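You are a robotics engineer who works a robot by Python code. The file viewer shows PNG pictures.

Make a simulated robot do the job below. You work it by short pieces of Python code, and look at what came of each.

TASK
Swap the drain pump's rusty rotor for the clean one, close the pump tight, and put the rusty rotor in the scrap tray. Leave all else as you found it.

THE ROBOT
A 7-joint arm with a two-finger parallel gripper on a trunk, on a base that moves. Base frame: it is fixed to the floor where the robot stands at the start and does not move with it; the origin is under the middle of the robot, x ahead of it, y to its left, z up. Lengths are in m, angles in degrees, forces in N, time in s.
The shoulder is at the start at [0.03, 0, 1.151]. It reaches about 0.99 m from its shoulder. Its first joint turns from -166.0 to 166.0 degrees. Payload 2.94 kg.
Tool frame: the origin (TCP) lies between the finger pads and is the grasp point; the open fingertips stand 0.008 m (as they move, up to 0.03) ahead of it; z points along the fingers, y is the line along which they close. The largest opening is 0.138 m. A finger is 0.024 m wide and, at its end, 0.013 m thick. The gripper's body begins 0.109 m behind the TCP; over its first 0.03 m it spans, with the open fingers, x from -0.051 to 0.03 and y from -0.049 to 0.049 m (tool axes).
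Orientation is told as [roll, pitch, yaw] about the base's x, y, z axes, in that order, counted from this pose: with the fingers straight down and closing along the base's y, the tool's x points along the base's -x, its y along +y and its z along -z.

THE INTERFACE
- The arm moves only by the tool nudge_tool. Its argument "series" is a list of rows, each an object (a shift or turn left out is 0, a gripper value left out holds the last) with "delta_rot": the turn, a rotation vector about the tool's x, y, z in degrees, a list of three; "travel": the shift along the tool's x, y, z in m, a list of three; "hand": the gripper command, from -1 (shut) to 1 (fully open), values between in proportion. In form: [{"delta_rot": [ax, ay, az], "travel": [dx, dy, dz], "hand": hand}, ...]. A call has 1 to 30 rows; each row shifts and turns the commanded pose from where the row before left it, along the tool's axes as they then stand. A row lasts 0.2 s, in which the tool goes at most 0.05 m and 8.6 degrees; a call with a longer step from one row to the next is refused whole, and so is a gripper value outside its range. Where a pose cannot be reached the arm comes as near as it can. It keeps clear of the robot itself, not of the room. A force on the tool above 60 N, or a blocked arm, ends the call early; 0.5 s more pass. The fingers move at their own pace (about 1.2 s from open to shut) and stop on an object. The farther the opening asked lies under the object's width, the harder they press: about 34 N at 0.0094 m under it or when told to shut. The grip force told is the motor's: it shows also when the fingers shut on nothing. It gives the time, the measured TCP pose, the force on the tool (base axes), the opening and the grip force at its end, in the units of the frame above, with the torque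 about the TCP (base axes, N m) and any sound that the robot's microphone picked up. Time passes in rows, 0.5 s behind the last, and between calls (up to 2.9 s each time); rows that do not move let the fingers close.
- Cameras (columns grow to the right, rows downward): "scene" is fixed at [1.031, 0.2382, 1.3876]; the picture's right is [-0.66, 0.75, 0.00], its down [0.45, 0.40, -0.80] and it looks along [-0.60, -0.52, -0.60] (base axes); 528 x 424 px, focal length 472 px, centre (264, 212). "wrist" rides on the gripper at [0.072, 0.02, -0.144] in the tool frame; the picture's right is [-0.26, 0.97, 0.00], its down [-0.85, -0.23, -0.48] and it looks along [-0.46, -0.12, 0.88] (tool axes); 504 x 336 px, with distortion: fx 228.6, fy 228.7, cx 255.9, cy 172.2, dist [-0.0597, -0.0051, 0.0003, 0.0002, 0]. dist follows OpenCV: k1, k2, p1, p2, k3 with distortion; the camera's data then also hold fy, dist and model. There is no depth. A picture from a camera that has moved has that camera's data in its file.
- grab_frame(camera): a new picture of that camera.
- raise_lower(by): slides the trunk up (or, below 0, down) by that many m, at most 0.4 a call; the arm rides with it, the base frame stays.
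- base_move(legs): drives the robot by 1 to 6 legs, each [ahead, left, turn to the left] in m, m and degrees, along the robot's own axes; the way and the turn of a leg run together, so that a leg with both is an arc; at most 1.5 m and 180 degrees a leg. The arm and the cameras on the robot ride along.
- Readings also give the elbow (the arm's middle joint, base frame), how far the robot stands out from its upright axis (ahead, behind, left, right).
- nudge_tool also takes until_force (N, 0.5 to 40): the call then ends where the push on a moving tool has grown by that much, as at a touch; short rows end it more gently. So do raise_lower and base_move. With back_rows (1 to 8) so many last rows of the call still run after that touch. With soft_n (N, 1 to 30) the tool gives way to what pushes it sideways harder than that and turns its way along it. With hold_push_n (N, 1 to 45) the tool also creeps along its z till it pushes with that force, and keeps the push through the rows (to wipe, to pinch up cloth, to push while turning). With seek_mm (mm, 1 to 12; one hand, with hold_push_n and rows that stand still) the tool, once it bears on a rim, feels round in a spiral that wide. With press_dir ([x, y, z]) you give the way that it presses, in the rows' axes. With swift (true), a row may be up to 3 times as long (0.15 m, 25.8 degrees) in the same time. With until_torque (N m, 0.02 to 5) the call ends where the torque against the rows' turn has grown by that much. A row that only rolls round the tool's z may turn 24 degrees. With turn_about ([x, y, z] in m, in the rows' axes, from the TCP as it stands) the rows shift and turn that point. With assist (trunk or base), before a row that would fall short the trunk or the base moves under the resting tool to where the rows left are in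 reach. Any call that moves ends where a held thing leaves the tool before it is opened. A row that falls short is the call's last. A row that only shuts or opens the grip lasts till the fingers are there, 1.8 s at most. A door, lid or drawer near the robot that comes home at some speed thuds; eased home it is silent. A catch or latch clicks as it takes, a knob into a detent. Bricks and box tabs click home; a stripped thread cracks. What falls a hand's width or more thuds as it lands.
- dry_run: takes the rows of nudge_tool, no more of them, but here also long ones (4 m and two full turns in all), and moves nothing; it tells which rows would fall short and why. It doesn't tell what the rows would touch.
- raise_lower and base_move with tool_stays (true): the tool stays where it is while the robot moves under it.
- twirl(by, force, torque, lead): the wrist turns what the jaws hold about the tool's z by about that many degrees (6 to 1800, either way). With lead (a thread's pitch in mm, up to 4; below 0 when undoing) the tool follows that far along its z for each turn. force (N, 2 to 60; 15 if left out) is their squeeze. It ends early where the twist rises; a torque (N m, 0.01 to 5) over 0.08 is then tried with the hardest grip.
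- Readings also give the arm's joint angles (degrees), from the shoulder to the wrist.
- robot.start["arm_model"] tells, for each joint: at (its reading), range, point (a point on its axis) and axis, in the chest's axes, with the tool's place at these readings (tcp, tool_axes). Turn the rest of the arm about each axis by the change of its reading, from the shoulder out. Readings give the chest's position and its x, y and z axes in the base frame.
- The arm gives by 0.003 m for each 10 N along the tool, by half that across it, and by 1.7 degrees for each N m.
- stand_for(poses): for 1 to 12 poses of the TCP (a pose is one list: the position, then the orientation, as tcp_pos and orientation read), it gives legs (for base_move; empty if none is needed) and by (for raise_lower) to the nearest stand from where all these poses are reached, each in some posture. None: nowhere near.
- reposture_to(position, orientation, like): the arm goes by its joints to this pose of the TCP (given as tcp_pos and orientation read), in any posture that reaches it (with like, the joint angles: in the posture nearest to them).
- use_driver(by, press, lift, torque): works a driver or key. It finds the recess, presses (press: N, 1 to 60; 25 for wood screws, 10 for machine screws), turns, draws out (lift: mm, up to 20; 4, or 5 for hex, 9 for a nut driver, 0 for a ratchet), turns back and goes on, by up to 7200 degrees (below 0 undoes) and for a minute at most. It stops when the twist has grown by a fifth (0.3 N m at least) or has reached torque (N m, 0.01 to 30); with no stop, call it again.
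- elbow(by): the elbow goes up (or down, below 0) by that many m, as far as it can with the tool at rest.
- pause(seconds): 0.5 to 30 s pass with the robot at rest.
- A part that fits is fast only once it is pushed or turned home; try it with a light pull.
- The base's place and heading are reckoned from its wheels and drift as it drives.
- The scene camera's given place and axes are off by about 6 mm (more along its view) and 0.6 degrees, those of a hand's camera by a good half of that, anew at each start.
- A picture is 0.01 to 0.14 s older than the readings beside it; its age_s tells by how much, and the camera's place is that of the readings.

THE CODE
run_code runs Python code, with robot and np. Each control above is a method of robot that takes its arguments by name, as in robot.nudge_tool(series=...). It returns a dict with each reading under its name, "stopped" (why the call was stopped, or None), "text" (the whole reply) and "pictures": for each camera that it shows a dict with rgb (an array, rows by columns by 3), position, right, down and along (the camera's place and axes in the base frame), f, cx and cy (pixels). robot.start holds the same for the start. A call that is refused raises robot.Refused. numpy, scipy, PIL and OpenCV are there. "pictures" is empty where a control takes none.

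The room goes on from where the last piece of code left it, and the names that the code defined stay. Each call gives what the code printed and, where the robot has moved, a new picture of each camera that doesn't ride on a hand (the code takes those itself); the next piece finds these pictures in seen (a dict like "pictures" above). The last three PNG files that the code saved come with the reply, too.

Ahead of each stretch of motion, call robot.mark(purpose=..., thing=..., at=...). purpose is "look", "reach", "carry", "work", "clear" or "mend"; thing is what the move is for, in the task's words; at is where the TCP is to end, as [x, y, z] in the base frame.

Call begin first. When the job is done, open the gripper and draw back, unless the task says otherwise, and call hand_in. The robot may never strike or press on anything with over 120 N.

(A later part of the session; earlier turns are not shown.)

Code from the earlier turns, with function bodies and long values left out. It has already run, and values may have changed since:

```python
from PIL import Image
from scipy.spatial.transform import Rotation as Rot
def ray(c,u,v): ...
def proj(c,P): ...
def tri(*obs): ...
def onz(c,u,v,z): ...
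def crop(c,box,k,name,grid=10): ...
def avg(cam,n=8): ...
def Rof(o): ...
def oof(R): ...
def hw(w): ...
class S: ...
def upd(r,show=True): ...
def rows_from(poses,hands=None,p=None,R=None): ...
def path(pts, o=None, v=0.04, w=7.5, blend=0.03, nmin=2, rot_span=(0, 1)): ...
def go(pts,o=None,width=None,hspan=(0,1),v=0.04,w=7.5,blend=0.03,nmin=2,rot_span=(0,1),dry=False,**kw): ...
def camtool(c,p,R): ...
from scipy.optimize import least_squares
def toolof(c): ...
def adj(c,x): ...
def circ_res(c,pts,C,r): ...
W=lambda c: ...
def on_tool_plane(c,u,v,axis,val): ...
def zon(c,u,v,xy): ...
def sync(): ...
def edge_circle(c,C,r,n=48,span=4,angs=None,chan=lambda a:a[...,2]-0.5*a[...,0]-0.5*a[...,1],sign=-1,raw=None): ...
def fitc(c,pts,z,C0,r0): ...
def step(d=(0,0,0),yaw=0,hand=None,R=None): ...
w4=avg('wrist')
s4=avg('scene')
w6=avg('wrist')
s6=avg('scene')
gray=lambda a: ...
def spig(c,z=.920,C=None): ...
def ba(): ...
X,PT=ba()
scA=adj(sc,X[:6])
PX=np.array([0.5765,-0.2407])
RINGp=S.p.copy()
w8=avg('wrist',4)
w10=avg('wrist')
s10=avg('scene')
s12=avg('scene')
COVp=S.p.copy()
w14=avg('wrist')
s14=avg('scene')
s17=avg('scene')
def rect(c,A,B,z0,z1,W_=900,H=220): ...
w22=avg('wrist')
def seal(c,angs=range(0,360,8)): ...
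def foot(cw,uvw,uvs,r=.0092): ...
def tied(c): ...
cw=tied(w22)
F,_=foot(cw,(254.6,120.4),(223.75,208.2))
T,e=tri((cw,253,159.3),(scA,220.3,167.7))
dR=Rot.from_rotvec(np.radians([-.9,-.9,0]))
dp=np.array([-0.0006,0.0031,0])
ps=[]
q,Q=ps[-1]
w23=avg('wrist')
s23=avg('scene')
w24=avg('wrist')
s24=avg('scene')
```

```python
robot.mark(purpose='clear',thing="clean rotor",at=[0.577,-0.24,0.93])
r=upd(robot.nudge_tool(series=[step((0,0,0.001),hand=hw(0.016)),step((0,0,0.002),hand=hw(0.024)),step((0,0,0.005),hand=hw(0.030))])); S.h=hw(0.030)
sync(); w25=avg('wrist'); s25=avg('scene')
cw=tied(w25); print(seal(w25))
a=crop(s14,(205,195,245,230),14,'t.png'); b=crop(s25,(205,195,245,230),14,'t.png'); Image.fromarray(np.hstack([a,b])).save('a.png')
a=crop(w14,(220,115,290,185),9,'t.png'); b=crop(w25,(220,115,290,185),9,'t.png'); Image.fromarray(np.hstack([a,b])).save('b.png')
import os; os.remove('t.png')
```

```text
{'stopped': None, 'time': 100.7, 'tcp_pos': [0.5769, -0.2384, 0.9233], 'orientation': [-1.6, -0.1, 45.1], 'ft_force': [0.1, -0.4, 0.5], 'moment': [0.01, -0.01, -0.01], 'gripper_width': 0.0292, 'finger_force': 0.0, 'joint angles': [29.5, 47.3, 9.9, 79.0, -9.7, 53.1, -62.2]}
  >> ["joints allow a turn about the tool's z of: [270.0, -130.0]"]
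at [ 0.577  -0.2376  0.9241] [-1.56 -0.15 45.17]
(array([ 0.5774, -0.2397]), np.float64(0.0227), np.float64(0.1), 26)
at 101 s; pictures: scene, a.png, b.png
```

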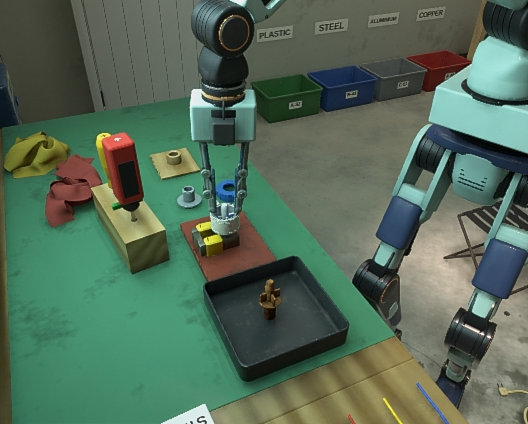

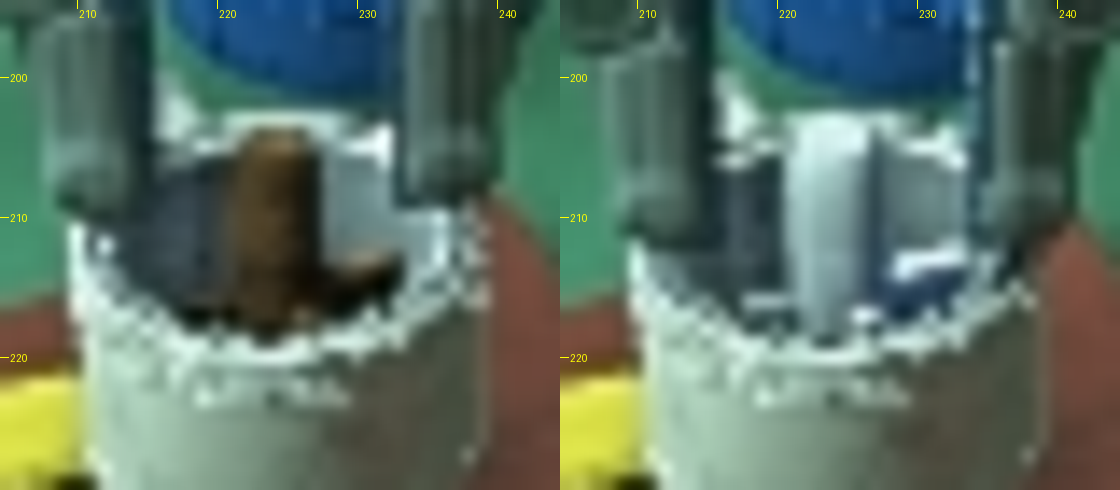

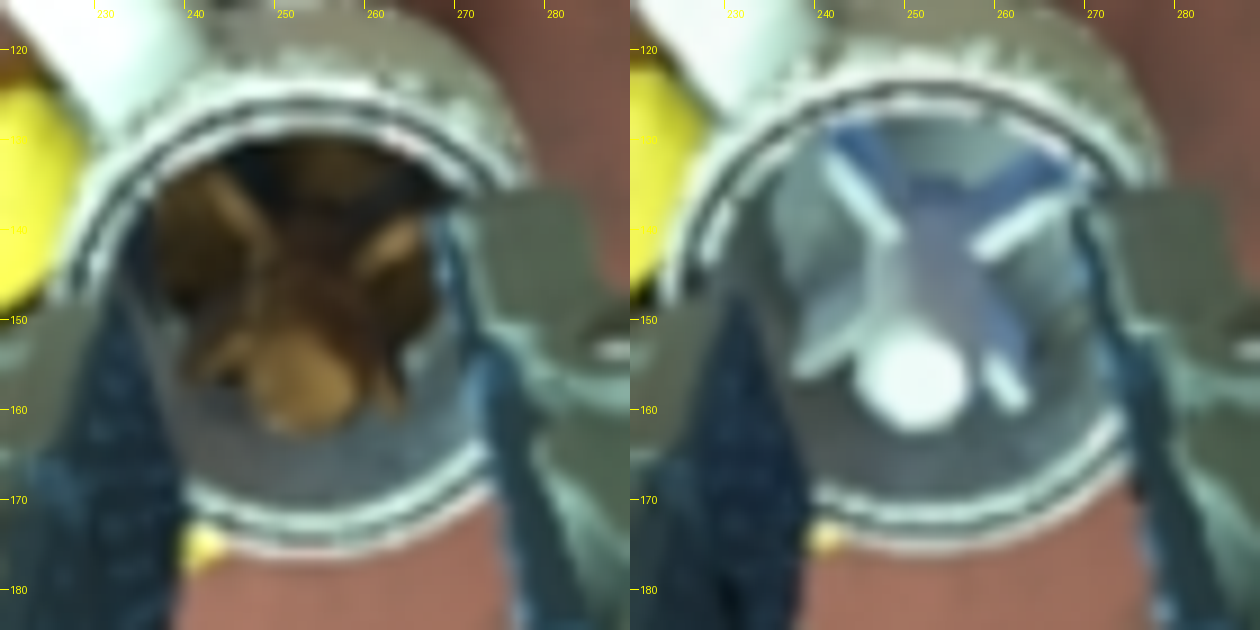

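```python
print('clean top',onz(tied(w25),251.2,157,.902),tri((tied(w25),251.2,157),(scA,223.8,204.4)),'rusty',tri((tied(w14),253.3,157.3),(scA,224,204.9)))
CV=np.array([0.5295,-0.3951])
robot.mark(purpose='reach',thing="drain pump's cover",at=[*CV,0.8465])
r=go([[S.p[0],S.p[1],0.965],[*CV,0.95],[*CV,0.848]],[0,0,45],width=0.042,hspan=(0.1,0.5),v=0.03,blend=0.04)
sync(); w26=avg('wrist'); s26=avg('scene')
sp=spig(w26,.918-.9246+COVp[2],CV); print(sp,(sp[1]-S.p[:2]).round(4))
crop(w26,(190,100,320,210),8,'b.png')
```

```text
clean top [ 0.5768 -0.2409  0.902 ] (array([ 0.5765, -0.2409,  0.9024]), [0.0001, 0.0001]) rusty (array([ 0.5764, -0.2409,  0.9012]), [0.0003, 0.0003])
{'stopped': None, 'time': 103.9, 'tcp_pos': [0.5292, -0.3952, 0.8468], 'orientation': [0.4, 0.0, 44.7], 'ft_force': [-0.3, -0.2, -0.3], 'moment': [0.0, 0.01, 0.01], 'gripper_width': 0.0415, 'finger_force': 0.1, 'joint angles': [42.9, 61.9, 8.8, 63.8, -9.4, 55.3, -78.0]}
  >> ["joints allow a turn about the tool's z of: [280.0, -110.0]"]
at [ 0.5281 -0.395   0.8481] [ 4.200e-01 -4.000e-02  4.475e+01]
(array([252.65368568, 165.86534374]), array([ 0.5285, -0.3953]), np.float64(0.0089), np.float64(0.12)) [ 0.0004 -0.0003]
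at 104 s; pictures: scene, b.png
```

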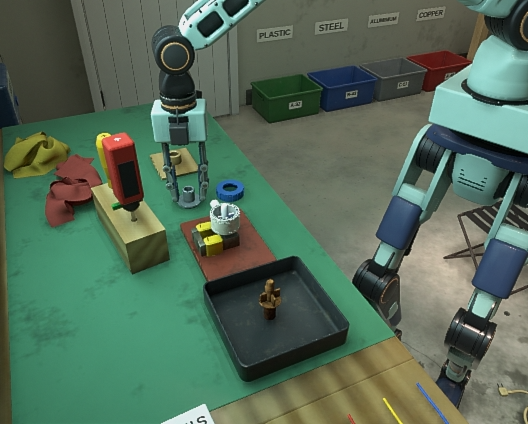

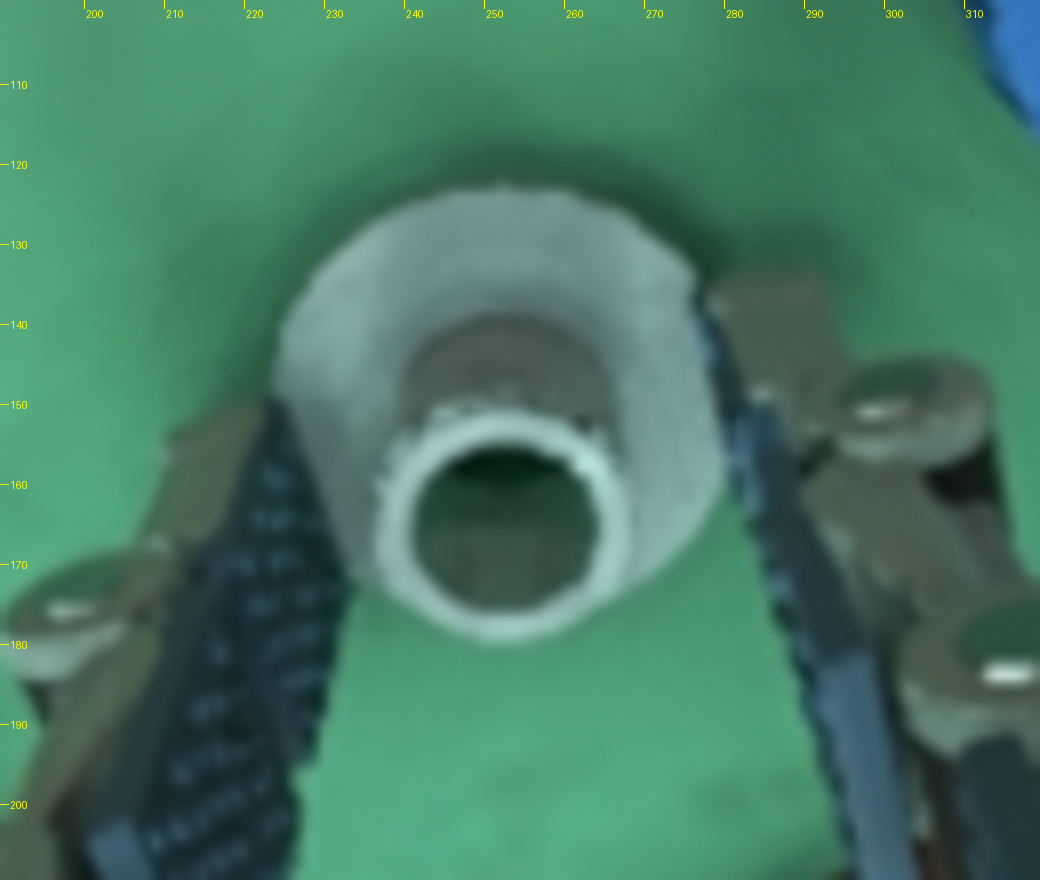

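```python
s26=avg('scene',24)
a=crop(s12,(208,198,242,226),18,'a.png',grid=2); b=crop(s26,(208,198,242,226),18,'a.png',grid=2); Image.fromarray(np.hstack([a,b])).save('a.png')
np.set_printoptions(linewidth=200)
for c in (s12,s26,s17):
    print(c['rgb'][201:209,219:229,2])
for c in (s12,s26,s17):
    print(c['rgb'][210:218,226:235,0])
```

```text
[[ 80  92  95  99 103 104  91  90  82  80]
 [ 90  85  98  95  96 103 105 103 100  90]
 [138 147 204 202 200 202 209 202 210 177]
 [190 167 197 150  98 105 118 110 225 233]
 [214 183 165  95  86  94 109  96 153 196]
 [ 86  64  72  76  61  47  41  32  52 146]
 [ 48  55  70  70  51  37  33  22  41 152]
 [ 62  62  73  69  52  33  25  20  38 141]]
[[ 83  91  94 100 103 104  94  95  85  82]
 [ 93  86  98  92 101 110 113 107 109 101]
 [149 161 210 202 230 238 233 205 206 177]
 [213 179 205 236 240 240 241 240 229 234]
 [212 177 215 238 239 239 241 235 135 192]
 [ 88  92 236 241 240 239 222 178 100 136]
 [ 63  88 240 241 237 229 211 161  93 134]
 [ 67  92 240 241 233 220 195 142  91 135]]
[[ 99 105 109 115 120 120 110 107  96  93]
 [105 100 110 103 102 109 110 108 105 113]
 [159 174 219 206 201 200 202 201 204 231]
 [212 197 234 240 239 239 240 239 242 244]
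 [227 210 210 186 137 141 147 157 214 217]
 [110 101 112 124 130 138 148 152 160 161]
 [ 91 102 111 126 139 144 150 154 157 162]
 [ 99 104 110 120 130 136 141 145 154 160]]
[[ 38  35 123 124 128 137 140 146 157]
 [ 36  34 118 115 132 140 142 146 149]
 [ 45  32 108 123 138 150 151 143 147]
 [ 34  32 102 123 152 150 110  80 151]
 [ 26  20  37  70  82  59  29  42 163]
 [ 28  24  28  31  28  18  10  82 200]
 [ 45  32  25  15  18  54  53 195 187]
 [ 96  62  38  26  73 176  90 191 210]]
[[110  65 101 117 126 135 135 141 154]
 [106  62 100 104 119 130 133 137 141]
 [102  58  90 108 120 131 192 192 137]
 [ 99  56  97 218 225 221 223 205 138]
 [ 95  60 131 216 174 103  83  69 131]
 [ 88  51  68  88  75  62  45  79 188]
 [ 96  73  58  51  52  62  62 188 180]
 [220 167  65  32  70 168  80 183 178]]
[[109 119 125 130 136 145 152 157 165]
 [106 114 118 127 133 141 148 153 156]
 [106 112 117 128 132 139 148 152 152]
 [107 113 116 125 131 138 147 145 151]
 [104 110 116 126 131 137 142 141 158]
 [ 96 103 111 126 130 134 137 151 195]
 [ 90  98 108 117 121 138 136 202 187]
 [128 111 116 110 126 190 108 188 212]]
at 104 s; pictures: a.png
```

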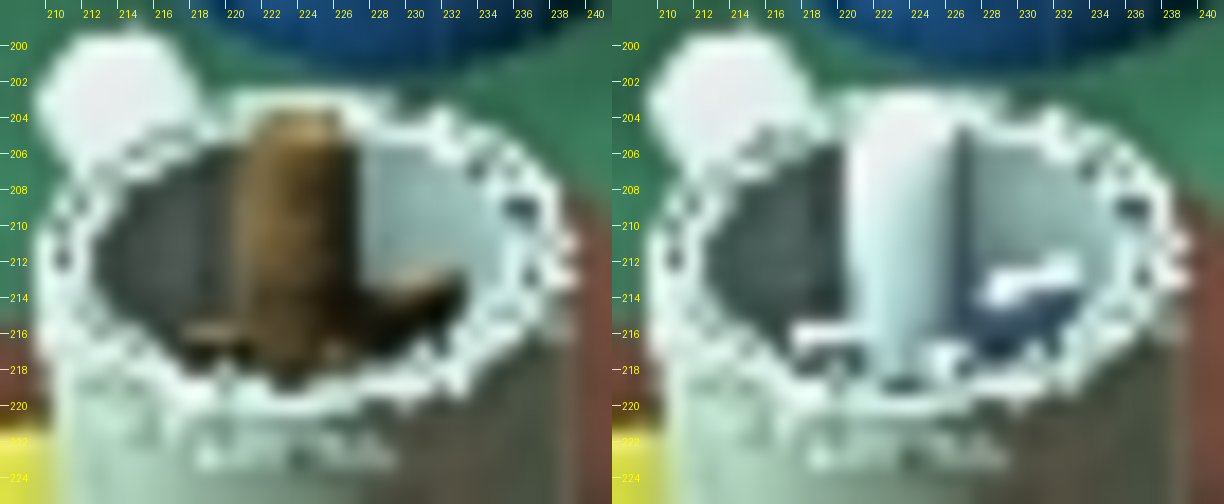

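```python
r=upd(robot.nudge_tool(series=[step((0.0002,-0.0002,-0.0005),hand=hw(0.032)),{'hand':hw(0.014)},{}])); S.h=hw(0.014)
sync()
if 0.02<r['gripper_width']<0.027:
    robot.mark(purpose='carry',thing="drain pump's cover",at=[*PX,0.925])
    r=go([[S.p[0],S.p[1],0.972],[0.5772,-0.2404,0.975],[0.5772,-0.2404,0.948]],[0.2,0,45],v=0.028,blend=0.05)
sync(); w27=avg('wrist'); s27=avg('scene')
print(seal(w27,range(140,290,6)))
crop(w27,(200,90,310,200),9,'b.png'); crop(s27,(190,165,260,240),12,'c.png')
```

```text
{'stopped': None, 'time': 105.3, 'tcp_pos': [0.5292, -0.3951, 0.8468], 'orientation': [0.4, 0.0, 44.7], 'ft_force': [0.0, 0.7, 0.1], 'moment': [-0.01, 0.02, -0.01], 'gripper_width': 0.0241, 'finger_force': 30.7, 'joint angles': [42.9, 61.9, 8.8, 63.8, -9.4, 55.3, -78.0]}
  >> ['mean force: [0.16, 0.06, 0.08]', "joints allow a turn about the tool's z of: [280.0, -110.0]"]
at [ 0.5281 -0.395   0.8481] [ 4.200e-01 -4.000e-02  4.475e+01]
{'stopped': None, 'time': 108.4, 'tcp_pos': [0.5767, -0.2411, 0.9453], 'orientation': [0.2, 0.0, 45.2], 'ft_force': [0.0, 0.6, -0.8], 'moment': [-0.01, 0.0, 0.03], 'gripper_width': 0.0241, 'finger_force': 30.6, 'joint angles': [30.1, 46.7, 10.3, 76.0, -8.7, 58.2, -63.5]}
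  >> ["joints allow a turn about the tool's z of: [270.0, -130.0]"]
at [ 0.5748 -0.2403  0.9461] [ 2.80e-01 -3.00e-02  4.52e+01]
numpy/_core/fromnumeric.py:3860: RuntimeWarning: Mean of empty slice.
  return _methods._mean(a, axis=axis, dtype=dtype,
numpy/_core/_methods.py:144: RuntimeWarning: invalid value encountered in scalar divide
  ret = ret.dtype.type(ret / rcount)
(array([ 0.5621, -0.2424]), np.float64(0.0222), np.float64(nan), 0)
at 108 s; pictures: scene, b.png, c.png
```

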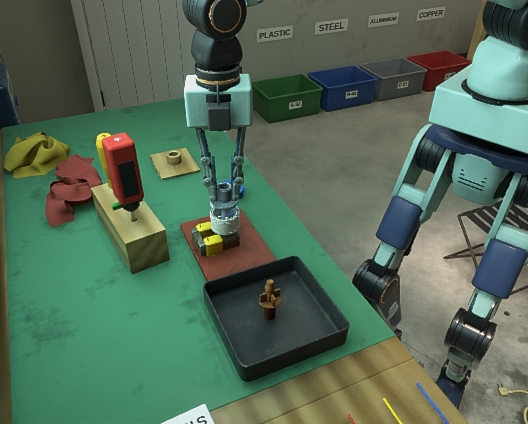

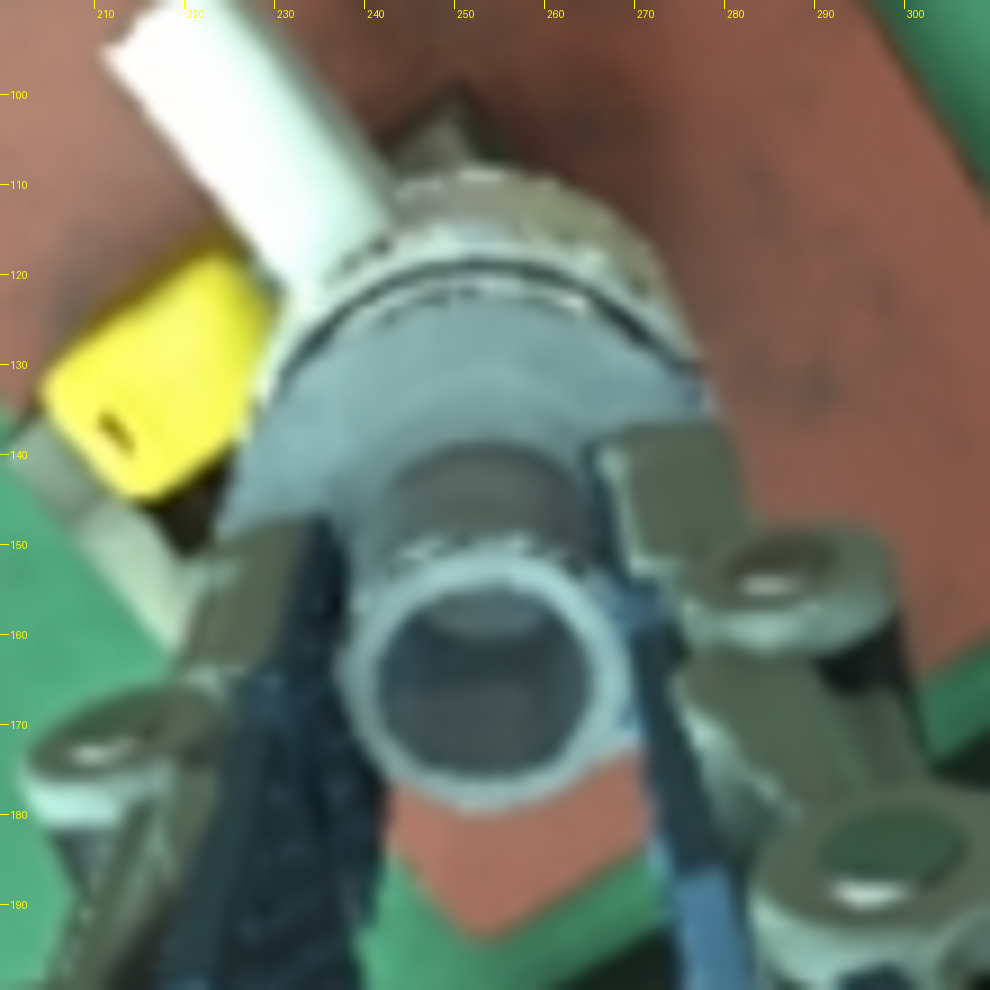

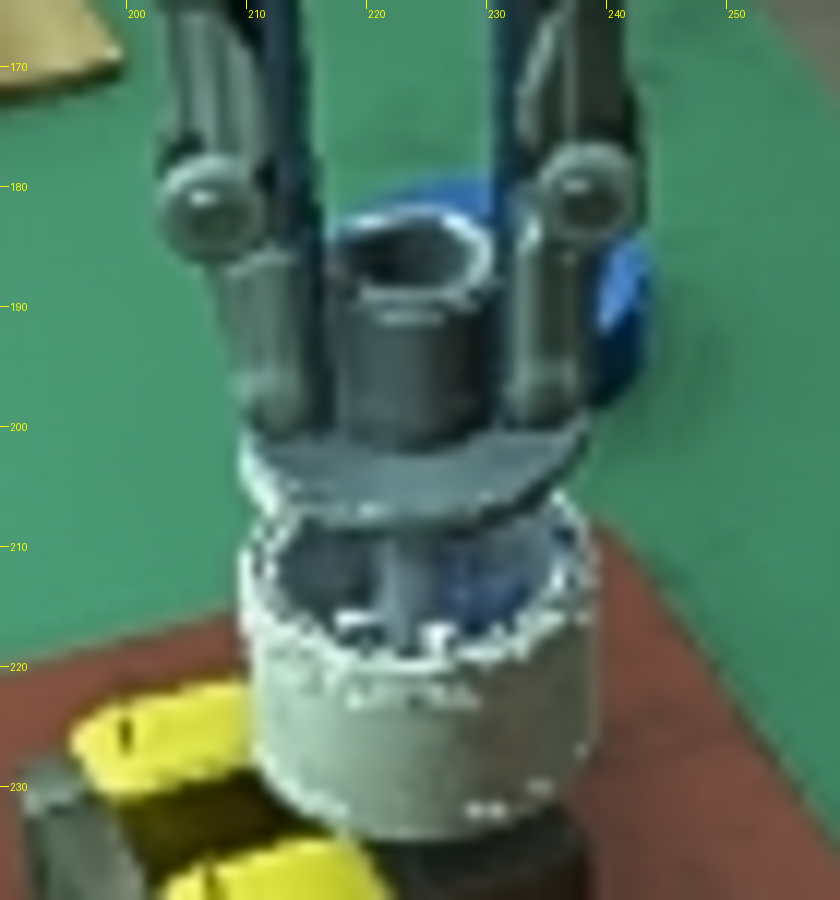

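```python
def seal(c,angs=range(0,360,8),C0=None,rfix=None):
    from scipy.ndimage import map_coordinates
    cw=W(c); C=PX.copy() if C0 is None else np.array(C0); img=c['rgb'].astype(float).mean(-1)
    for it in range(3):
        pts=[]
        for a in np.radians(list(angs)):
            e=np.array([np.cos(a),np.sin(a),0]); q=proj(cw,np.r_[C,.8887]+.0226*e); d=proj(cw,np.r_[C,.8887]+.0236*e)-q; d/=np.linalg.norm(d)
            t=np.arange(-1.6,1.61,.1); v=map_coordinates(img,[q[1]+d[1]*t,q[0]+d[0]*t],order=3); i=v.argmin()
            if 1<i<len(t)-2 and min(v[0],v[-1])-v[i]>15: pts.append(q+d*t[i])
        o=least_squares(lambda x:circ_res(cw,pts,np.r_[x,.8887],.02265),C,loss='soft_l1',f_scale=.3,x_scale=.01); C=o.x
    return C.round(4),np.median(np.abs(o.fun)).round(2),len(pts)
cw=W(w27); q=onz(cw,253,118.7,.8887)[:2]; a=q-cw['position'][:2]; C0=q+a/np.linalg.norm(a)*.02265
sl=seal(w27,range(160,262,5),C0); print(C0,sl)
cw['position']=cw['position']+np.r_[PX-sl[0],0]
uv=spig(w27,.918+S.p[2]-.9246,S.p[:2])[0]; P,e=tri((cw,*uv),(scA,223.5,185.7)); print(uv,P,e,'off',(PX-P[:2]).round(4))
```

```text
[ 0.57520793 -0.24043667] (array([ 0.5755, -0.2402]), np.float64(0.05), 21)
[253.32117388 165.75543378] [ 0.5748 -0.2412  0.94  ] [0.0001, 0.0001] off [0.0017 0.0005]
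at 108 s; pictures: none, as the robot has not moved
```

```python
robot.mark(purpose='work',thing="drain pump's cover (seat it)",at=[0.5768,-0.2404,0.924])
rows=[step((0.0008,0.0002,-0.004)),step((0.0007,0.0002,-0.004))]+[step((0,0,-0.003))]*7
r=upd(robot.nudge_tool(series=rows,until_force=6))
sync(); w28=avg('wrist'); s28=avg('scene')
a=crop(s10,(200,185,250,240),12,'a.png',grid=5); b=crop(s28,(200,185,250,240),12,'a.png',grid=5); Image.fromarray(np.hstack([a,b])).save('a.png')
a=crop(w10,(215,100,295,190),8,'b.png'); b=crop(w28,(215,100,295,190),8,'b.png'); Image.fromarray(np.hstack([a,b])).save('b.png')
```

```text
{'stopped': "stopped in row 9: the force on the tool changed by as much as was asked; the commanded pose now lies on the row's line, as far along as the tool got", 'time': 110.7, 'tcp_pos': [0.5786, -0.241, 0.9242], 'orientation': [0.3, 0.0, 45.2], 'ft_force': [-1.6, 1.7, 2.2], 'moment': [0.02, 0.04, -0.02], 'gripper_width': 0.0241, 'finger_force': 30.9, 'joint angles': [29.8, 48.9, 10.0, 75.8, -8.9, 56.4, -63.3]}
  >> ["joints allow a turn about the tool's z of: [270.0, -130.0]", "stopped in row 9: the force on the tool changed by as much as was asked; the commanded pose now lies on the row's line, as far along as the tool got"]
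at [ 0.5785 -0.2406  0.925 ] [ 0.19 -0.12 45.15]
at 111 s; pictures: scene, a.png, b.png
```

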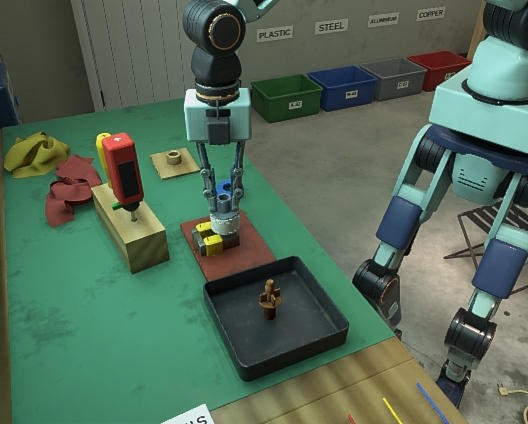

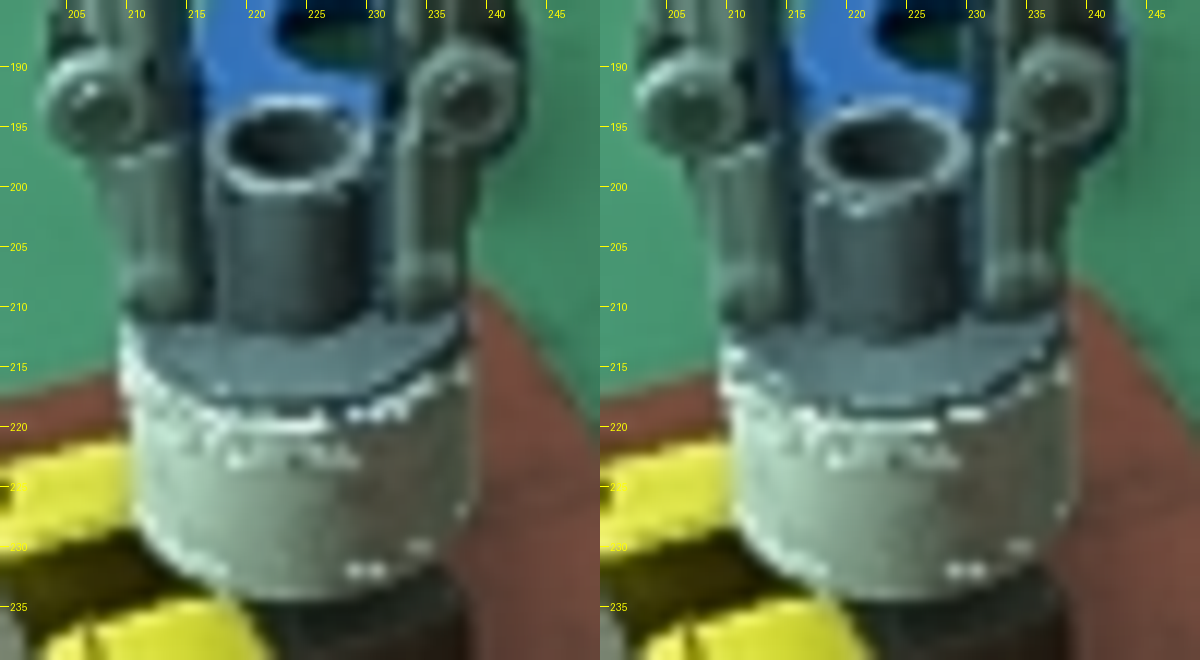

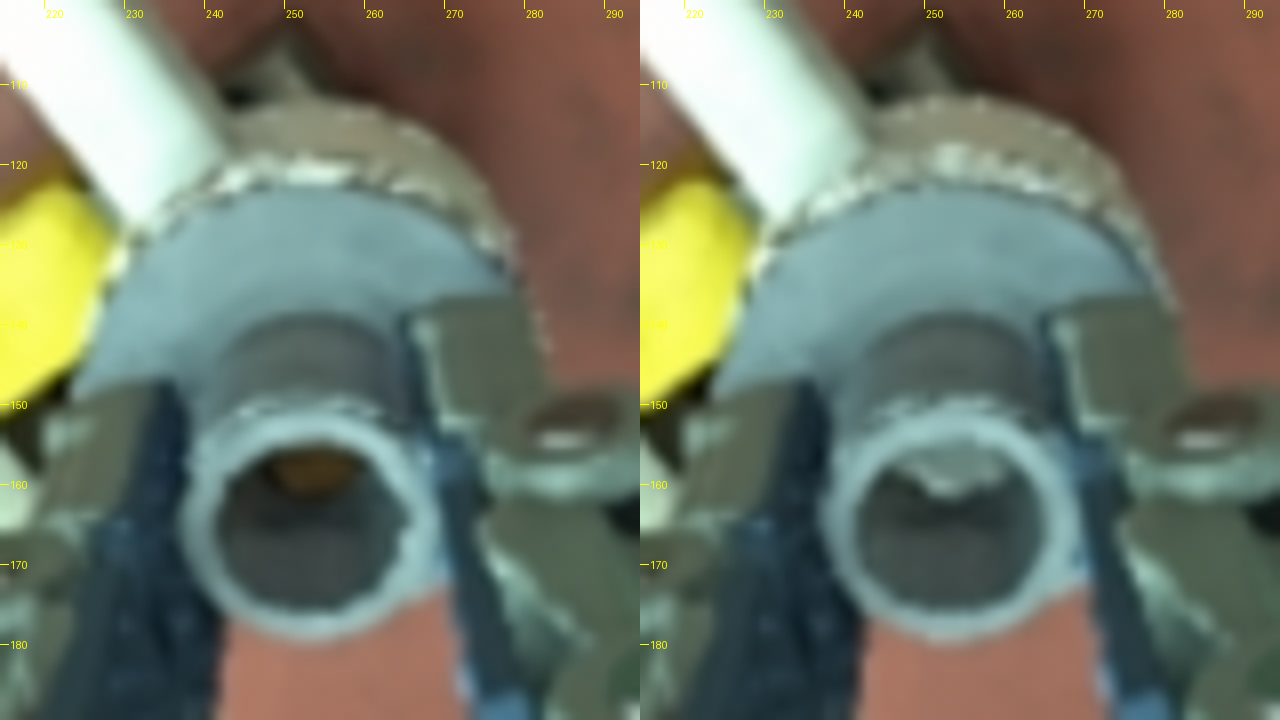

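```python
robot.mark(purpose='clear',thing="drain pump's cover",at=S.p.tolist())
r=upd(robot.nudge_tool(series=[step((-0.0005,0.0003,0.0008),hand=hw(0.040))])); S.h=hw(0.040)
sync()
cw=W(w8); zr=RINGp[2]-0.0128
RG=fitc(cw,edge_circle(cw,np.r_[RINGp[:2],zr],.0288,chan=lambda a:a[...,2]-a[...,1]),zr,RINGp[:2],.0288); print(RG)
RG=RG[0][:2]
robot.mark(purpose='reach',thing="drain pump's ring nut",at=[*RG,0.839])
r=go([[S.p[0],S.p[1],0.978],[*RG,0.95],[*RG,0.8395]],[0,0,45],width=0.078,hspan=(0.05,0.55),v=0.03,blend=0.04)
sync(); w29=avg('wrist'); s29=avg('scene')
cw=W(w29); f=fitc(cw,edge_circle(cw,np.r_[RG,zr],.0288,chan=lambda a:a[...,2]-a[...,1]),zr,RG,.0288); print(f,(f[0][:2]-S.p[:2]).round(4))
crop(w29,(180,90,340,220),7,'b.png'); crop(s29,(190,160,260,240),12,'c.png')
```

```text
{'stopped': None, 'time': 111.4, 'tcp_pos': [0.5785, -0.2413, 0.924], 'orientation': [0.1, 0.0, 45.1], 'ft_force': [-0.1, -0.7, -0.1], 'moment': [-0.03, 0.0, 0.03], 'gripper_width': 0.0394, 'finger_force': 0.0, 'joint angles': [29.7, 48.6, 9.9, 76.2, -9.0, 55.9, -63.2]}
  >> ["joints allow a turn about the tool's z of: [270.0, -130.0]"]
at [ 0.5772 -0.241   0.9242] [-2.000e-02  1.000e-02  4.513e+01]
(array([ 0.4457, -0.3579,  0.0285]), np.float64(0.16))
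{'stopped': None, 'time': 114.6, 'tcp_pos': [0.4473, -0.3565, 0.8397], 'orientation': [0.2, -0.1, 45.1], 'ft_force': [-0.8, 0.1, 0.3], 'moment': [-0.01, -0.02, 0.04], 'gripper_width': 0.078, 'finger_force': 0.0, 'joint angles': [46.1, 50.2, 7.9, 90.1, -9.3, 40.4, -79.0]}
  >> ["joints allow a turn about the tool's z of: [300.0, -130.0]"]
at [ 0.4463 -0.355   0.8391] [ 2.000e-02 -1.700e-01  4.506e+01]
(array([ 0.446 , -0.3569,  0.0281]), np.float64(0.17)) [-0.0003 -0.0019]
at 115 s; pictures: scene, b.png, c.png
```

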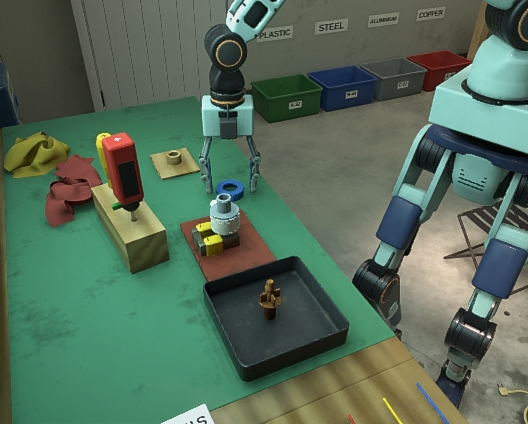

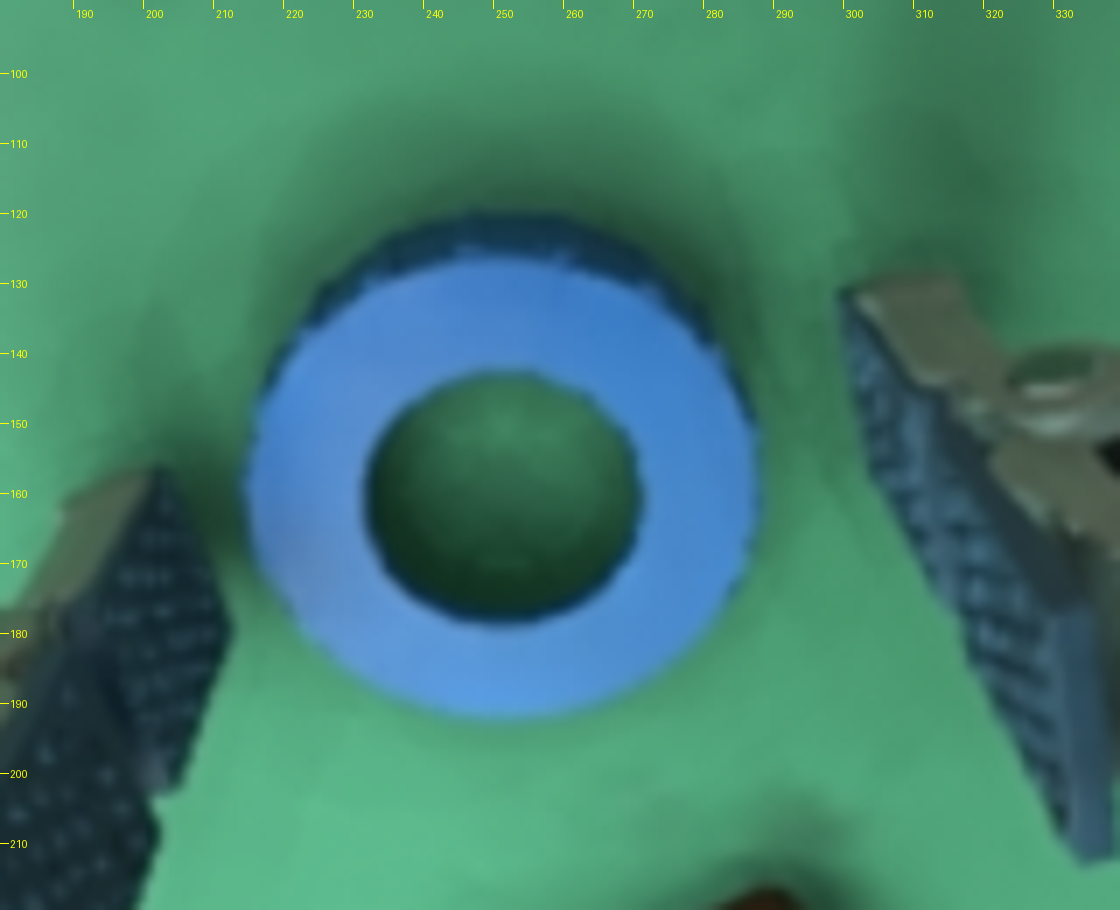

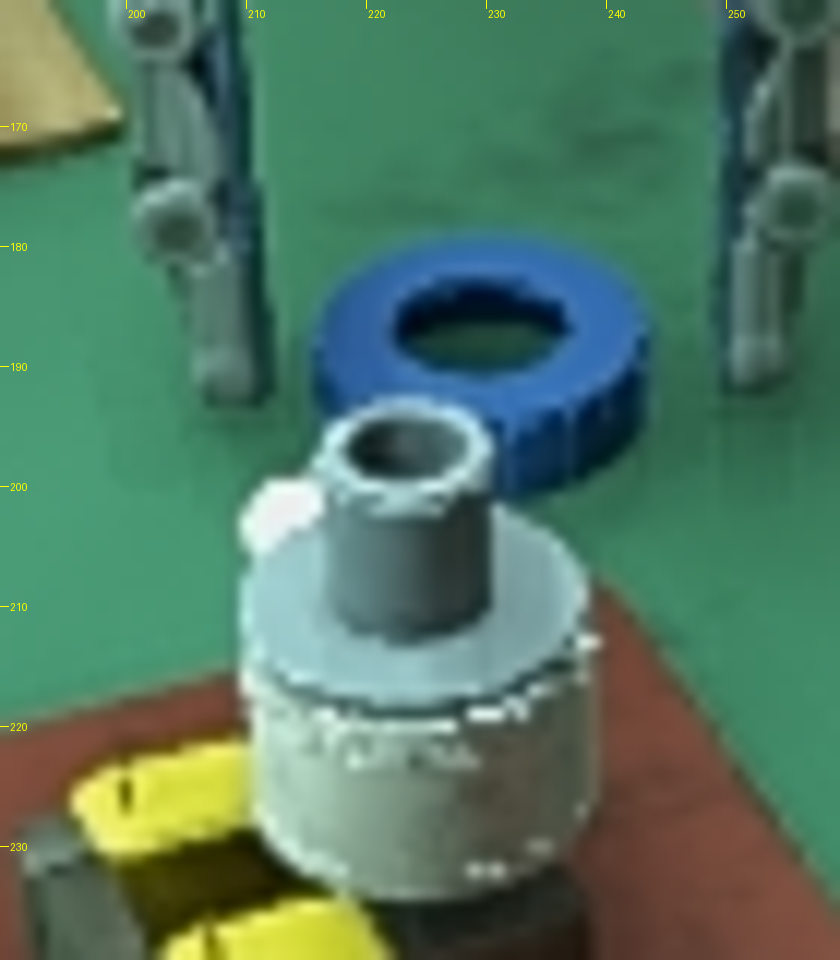

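```python
r=upd(robot.nudge_tool(series=[step((-0.0003,-0.0017,0),hand=hw(0.066)),{'hand':hw(0.046)},{}])); S.h=hw(0.046)
sync()
if 0.054<r['gripper_width']<0.061:
    robot.mark(purpose='carry',thing="drain pump's ring nut",at=[*PX,0.916])
    r=go([[S.p[0],S.p[1],0.982],[0.577,-0.2405,0.985],[0.577,-0.2405,0.942]],[0,0,45],v=0.028,blend=0.05)
sync(); w30=avg('wrist'); s30=avg('scene')
crop(w30,(195,90,315,210),8,'b.png'); crop(s30,(190,165,260,240),12,'c.png')
```

```text
{'stopped': None, 'time': 115.6, 'tcp_pos': [0.4474, -0.3573, 0.8414], 'orientation': [0.1, -0.1, 45.1], 'ft_force': [-0.3, -0.5, -0.1], 'moment': [0.01, 0.0, -0.03], 'gripper_width': 0.0575, 'finger_force': 33.3, 'joint angles': [46.2, 50.2, 8.0, 89.8, -9.3, 40.7, -79.1]}
  >> ['mean force: [-0.48, 0.25, 0.27]', "joints allow a turn about the tool's z of: [300.0, -130.0]"]
at [ 0.4447 -0.358   0.8405] [1.300e-01 3.000e-02 4.515e+01]
{'stopped': None, 'time': 119.0, 'tcp_pos': [0.58, -0.2409, 0.945], 'orientation': [0.2, 0.0, 45.1], 'ft_force': [-0.4, -0.4, 0.1], 'moment': [0.03, 0.02, 0.02], 'gripper_width': 0.0575, 'finger_force': 34.8, 'joint angles': [29.9, 47.2, 10.3, 75.3, -8.8, 58.3, -63.3]}
  >> ["joints allow a turn about the tool's z of: [270.0, -130.0]"]
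at [ 0.5799 -0.24    0.9458] [ 0.1  -0.12 45.16]
at 119 s; pictures: scene, b.png, c.png
```

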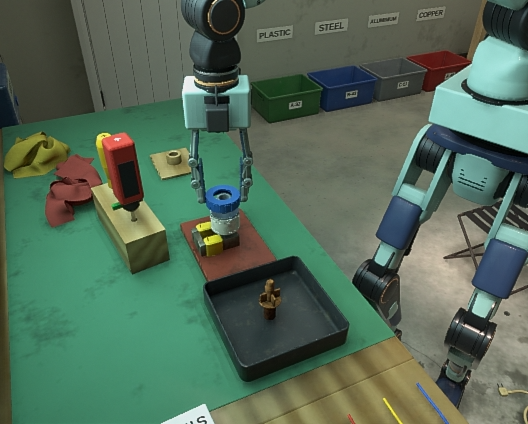

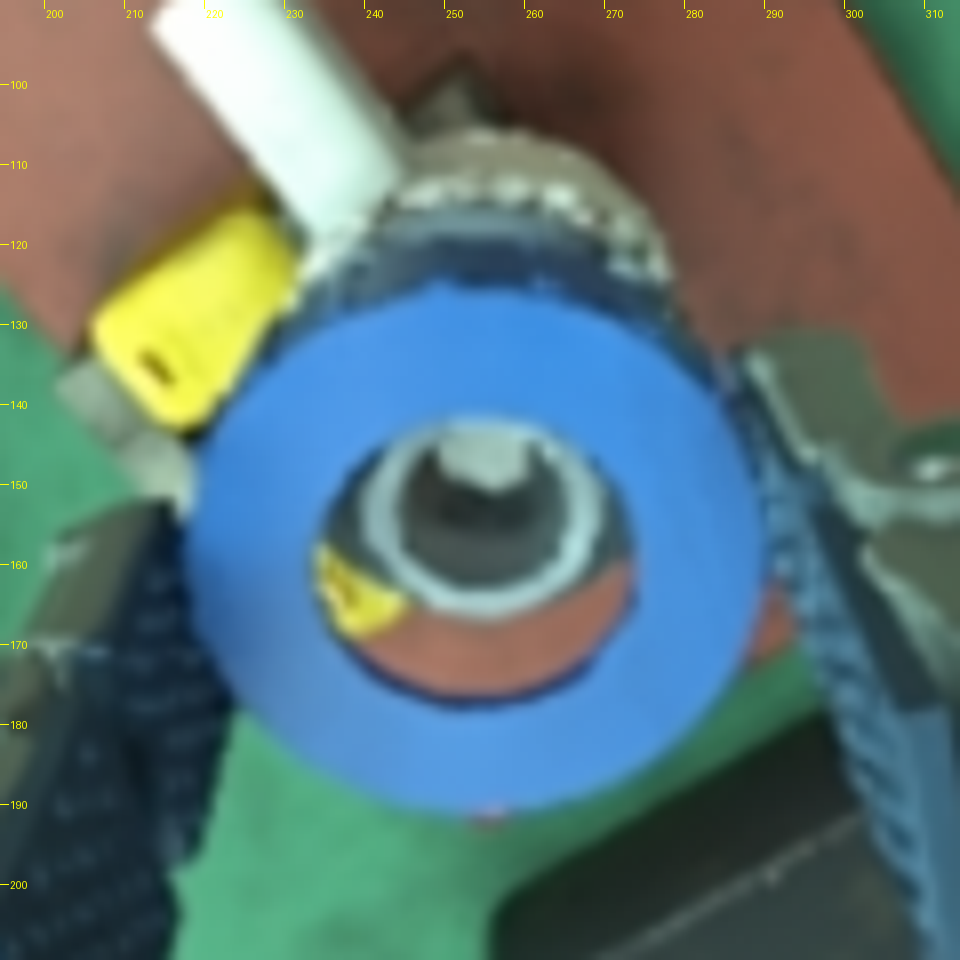

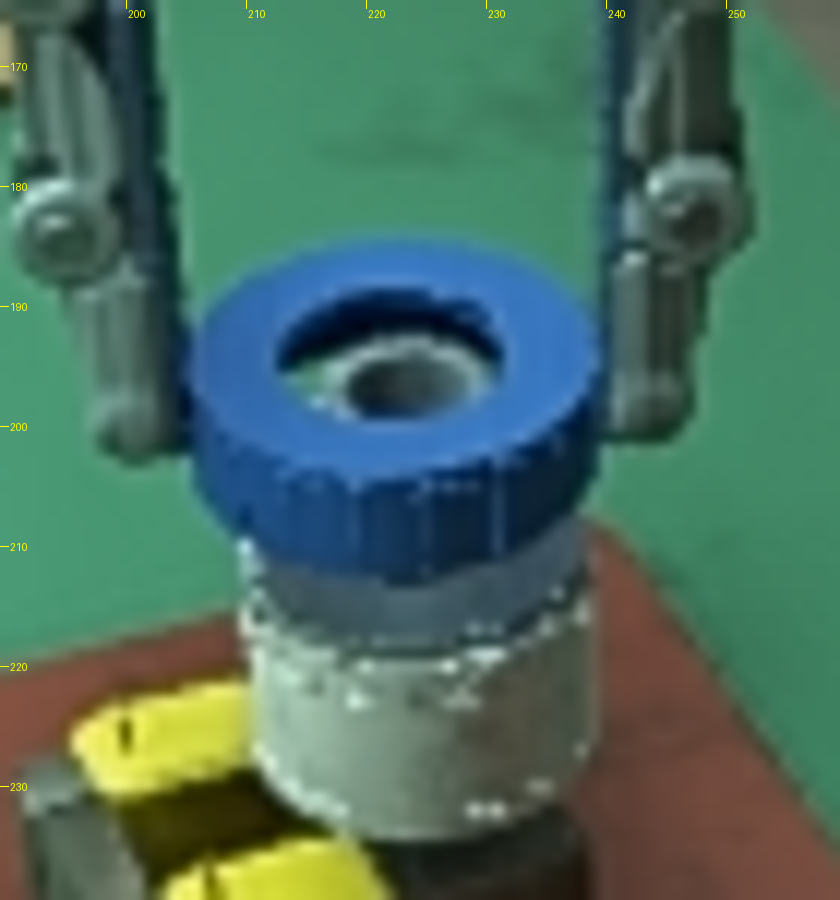

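```python
blue=lambda a:a[...,2]-a[...,0]*.5-a[...,1]*.5
def ringpose(cwr,cs,z0):
    # ring top centre from both cameras, with the wrist view tied to the stub
    uv,Cs,_,e=spig(cwr,.918); cw=W(cwr); cw['position']=cw['position']+np.r_[PX-Cs,0]
    ca=adj(cs,X[:6]); x=np.r_[toolof(cwr)[0][:2]+PX-Cs,z0]
    for it in range(2):
        pw=edge_circle(cw,x,.0155,span=2.5,chan=lambda a:a[...,2],sign=1); pw2=edge_circle(cw,x,.0286,span=2.5,angs=list(range(0,75,8))+list(range(170,260,8)),chan=lambda a:a[...,2],sign=-1)
        ps=edge_circle(ca,x,.0286,span=2,angs=list(range(0,100,8))+list(range(170,290,8)),chan=lambda a:a[...,2],sign=-1)
        o=least_squares(lambda y:np.r_[circ_res(cw,pw,y[:3],y[3]),circ_res(cw,pw2,y[:3],y[4]),circ_res(ca,ps,y[:3],y[5])],np.r_[x,.0155,.0286,.0286],loss='soft_l1',f_scale=.3,x_scale=.01); x=o.x[:3]
    return o.x.round(4),Cs,np.median(np.abs(o.fun)).round(2)
print('start',ringpose(w4,s4,.896),toolof(w4)[0].round(4))
print('off',ringpose(w6,s6,.909),toolof(w6)[0].round(4))
rp=ringpose(w30,s30,.931); print('now',rp,(PX-rp[0][:2]).round(4))
```

```text
start (array([ 0.577 , -0.241 ,  0.8954,  0.0163,  0.0286,  0.0285]), array([ 0.5762, -0.2404]), np.float64(0.47)) [ 0.5774 -0.2415  0.909 ]
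off (array([ 0.5765, -0.2415,  0.9067,  0.0158,  0.0288,  0.0285]), array([ 0.5756, -0.2409]), np.float64(0.41)) [ 0.5762 -0.2413  0.9225]
now (array([ 0.5784, -0.2403,  0.9281,  0.0157,  0.0285,  0.0277]), array([ 0.5783, -0.2395]), np.float64(0.24)) [-0.0019 -0.0004]
at 119 s; pictures: none, as the robot has not moved
```

```python
robot.mark(purpose='carry',thing="drain pump's ring nut",at=[0.5772,-0.2407,0.918])
rows=[step((-0.001,-0.0002,-0.004)),step((-0.0009,-0.0002,-0.004))]+[step((0,0,-0.004))]*2+[step((0,0,-0.003))]*7
r=upd(robot.nudge_tool(series=rows,until_force=5))
sync(); w31=avg('wrist'); s31=avg('scene')
rp=ringpose(w31,s31,S.p[2]-.016); print('now',rp,(PX-rp[0][:2]).round(4))
crop(w31,(195,90,315,210),8,'b.png'); crop(s31,(190,170,260,245),12,'c.png')
```

```text
{'stopped': "stopped in row 8: the force on the tool changed by as much as was asked; the commanded pose now lies on the row's line, as far along as the tool got", 'time': 121.1, 'tcp_pos': [0.5776, -0.241, 0.9199], 'orientation': [0.3, 0.0, 45.2], 'ft_force': [-1.5, 0.9, 0.9], 'moment': [0.02, 0.05, -0.04], 'gripper_width': 0.0575, 'finger_force': 33.6, 'joint angles': [30.0, 49.0, 10.0, 76.4, -9.0, 55.6, -63.3]}
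  >> ["joints allow a turn about the tool's z of: [270.0, -130.0]", "stopped in row 8: the force on the tool changed by as much as was asked; the commanded pose now lies on the row's line, as far along as the tool got"]
at [ 0.5757 -0.2408  0.921 ] [ 0.18 -0.12 45.1 ]
now (array([ 0.5758, -0.2405,  0.9029,  0.0161,  0.0287,  0.0298]), array([ 0.5769, -0.2399]), np.float64(0.25)) [ 0.0007 -0.0002]
at 121 s; pictures: scene, b.png, c.png
```

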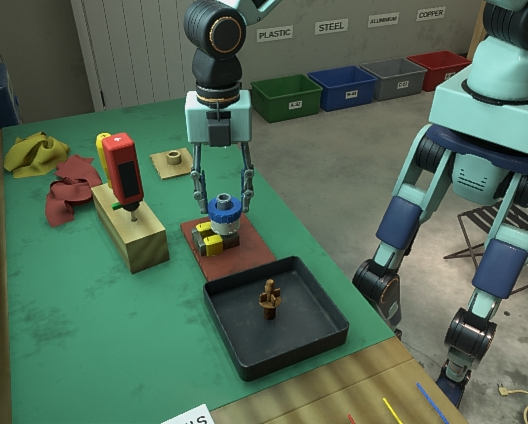

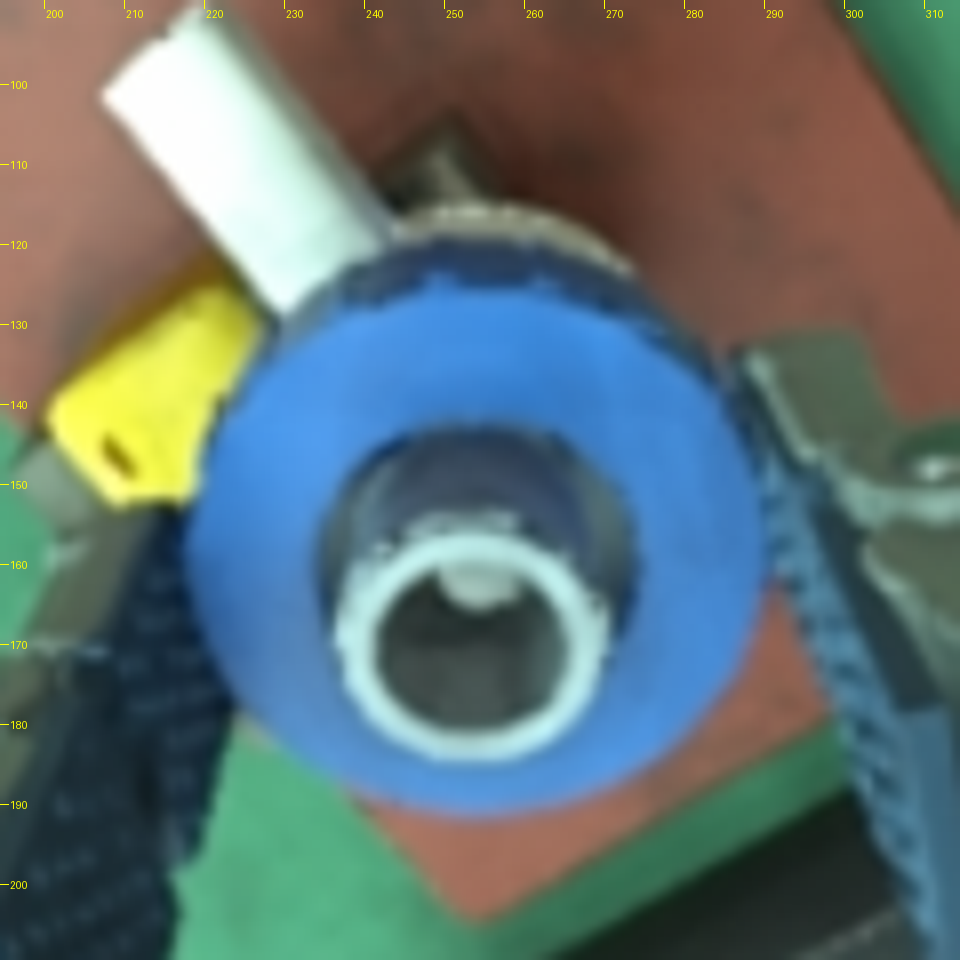

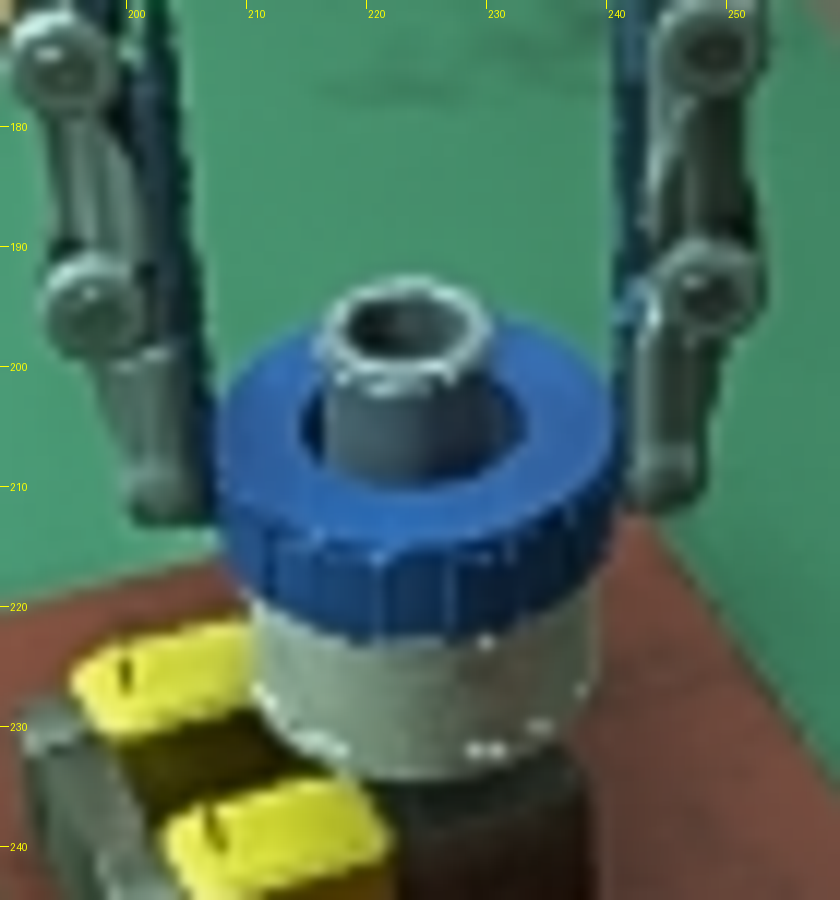

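```python
robot.mark(purpose='work',thing="drain pump's ring nut (screw on)",at=[0.577,-0.2407,0.913])
rows=[{'delta_rot':[0,0,a]} for a in [5,10,15]+[18]*10+[10]]
try:
    r=upd(robot.nudge_tool(series=rows,hold_push_n=6,until_torque=0.4))
except robot.Refused as e: print('refused',e)
sync(); w32=avg('wrist'); s32=avg('scene')
rp=ringpose(w32,s32,S.p[2]-.017); print('now',rp,(PX-rp[0][:2]).round(4))
crop(w32,(195,90,315,210),8,'b.png'); crop(s32,(190,170,260,245),12,'c.png')
```

```text
{'stopped': None, 'time': 124.3, 'tcp_pos': [0.5781, -0.2398, 0.9186], 'orientation': [0.1, 0.1, -175.2], 'ft_force': [-2.5, 2.5, 3.3], 'moment': [-0.08, 0.06, 0.06], 'gripper_width': 0.0575, 'finger_force': 33.8, 'joint angles': [1.6, 54.7, -38.0, 76.6, 35.3, 60.4, 130.1]}
  >> ["joints allow a turn about the tool's z of: [50.0, -350.0]"]
at [ 0.5773 -0.2412  0.9187] [-3.0000e-02  6.0000e-02 -1.7514e+02]
now (array([ 0.5761, -0.2405,  0.9001,  0.0161,  0.0289,  0.0291]), array([ 0.5767, -0.2421]), np.float64(0.31)) [ 0.0004 -0.0002]
at 124 s; pictures: scene, b.png, c.png
```

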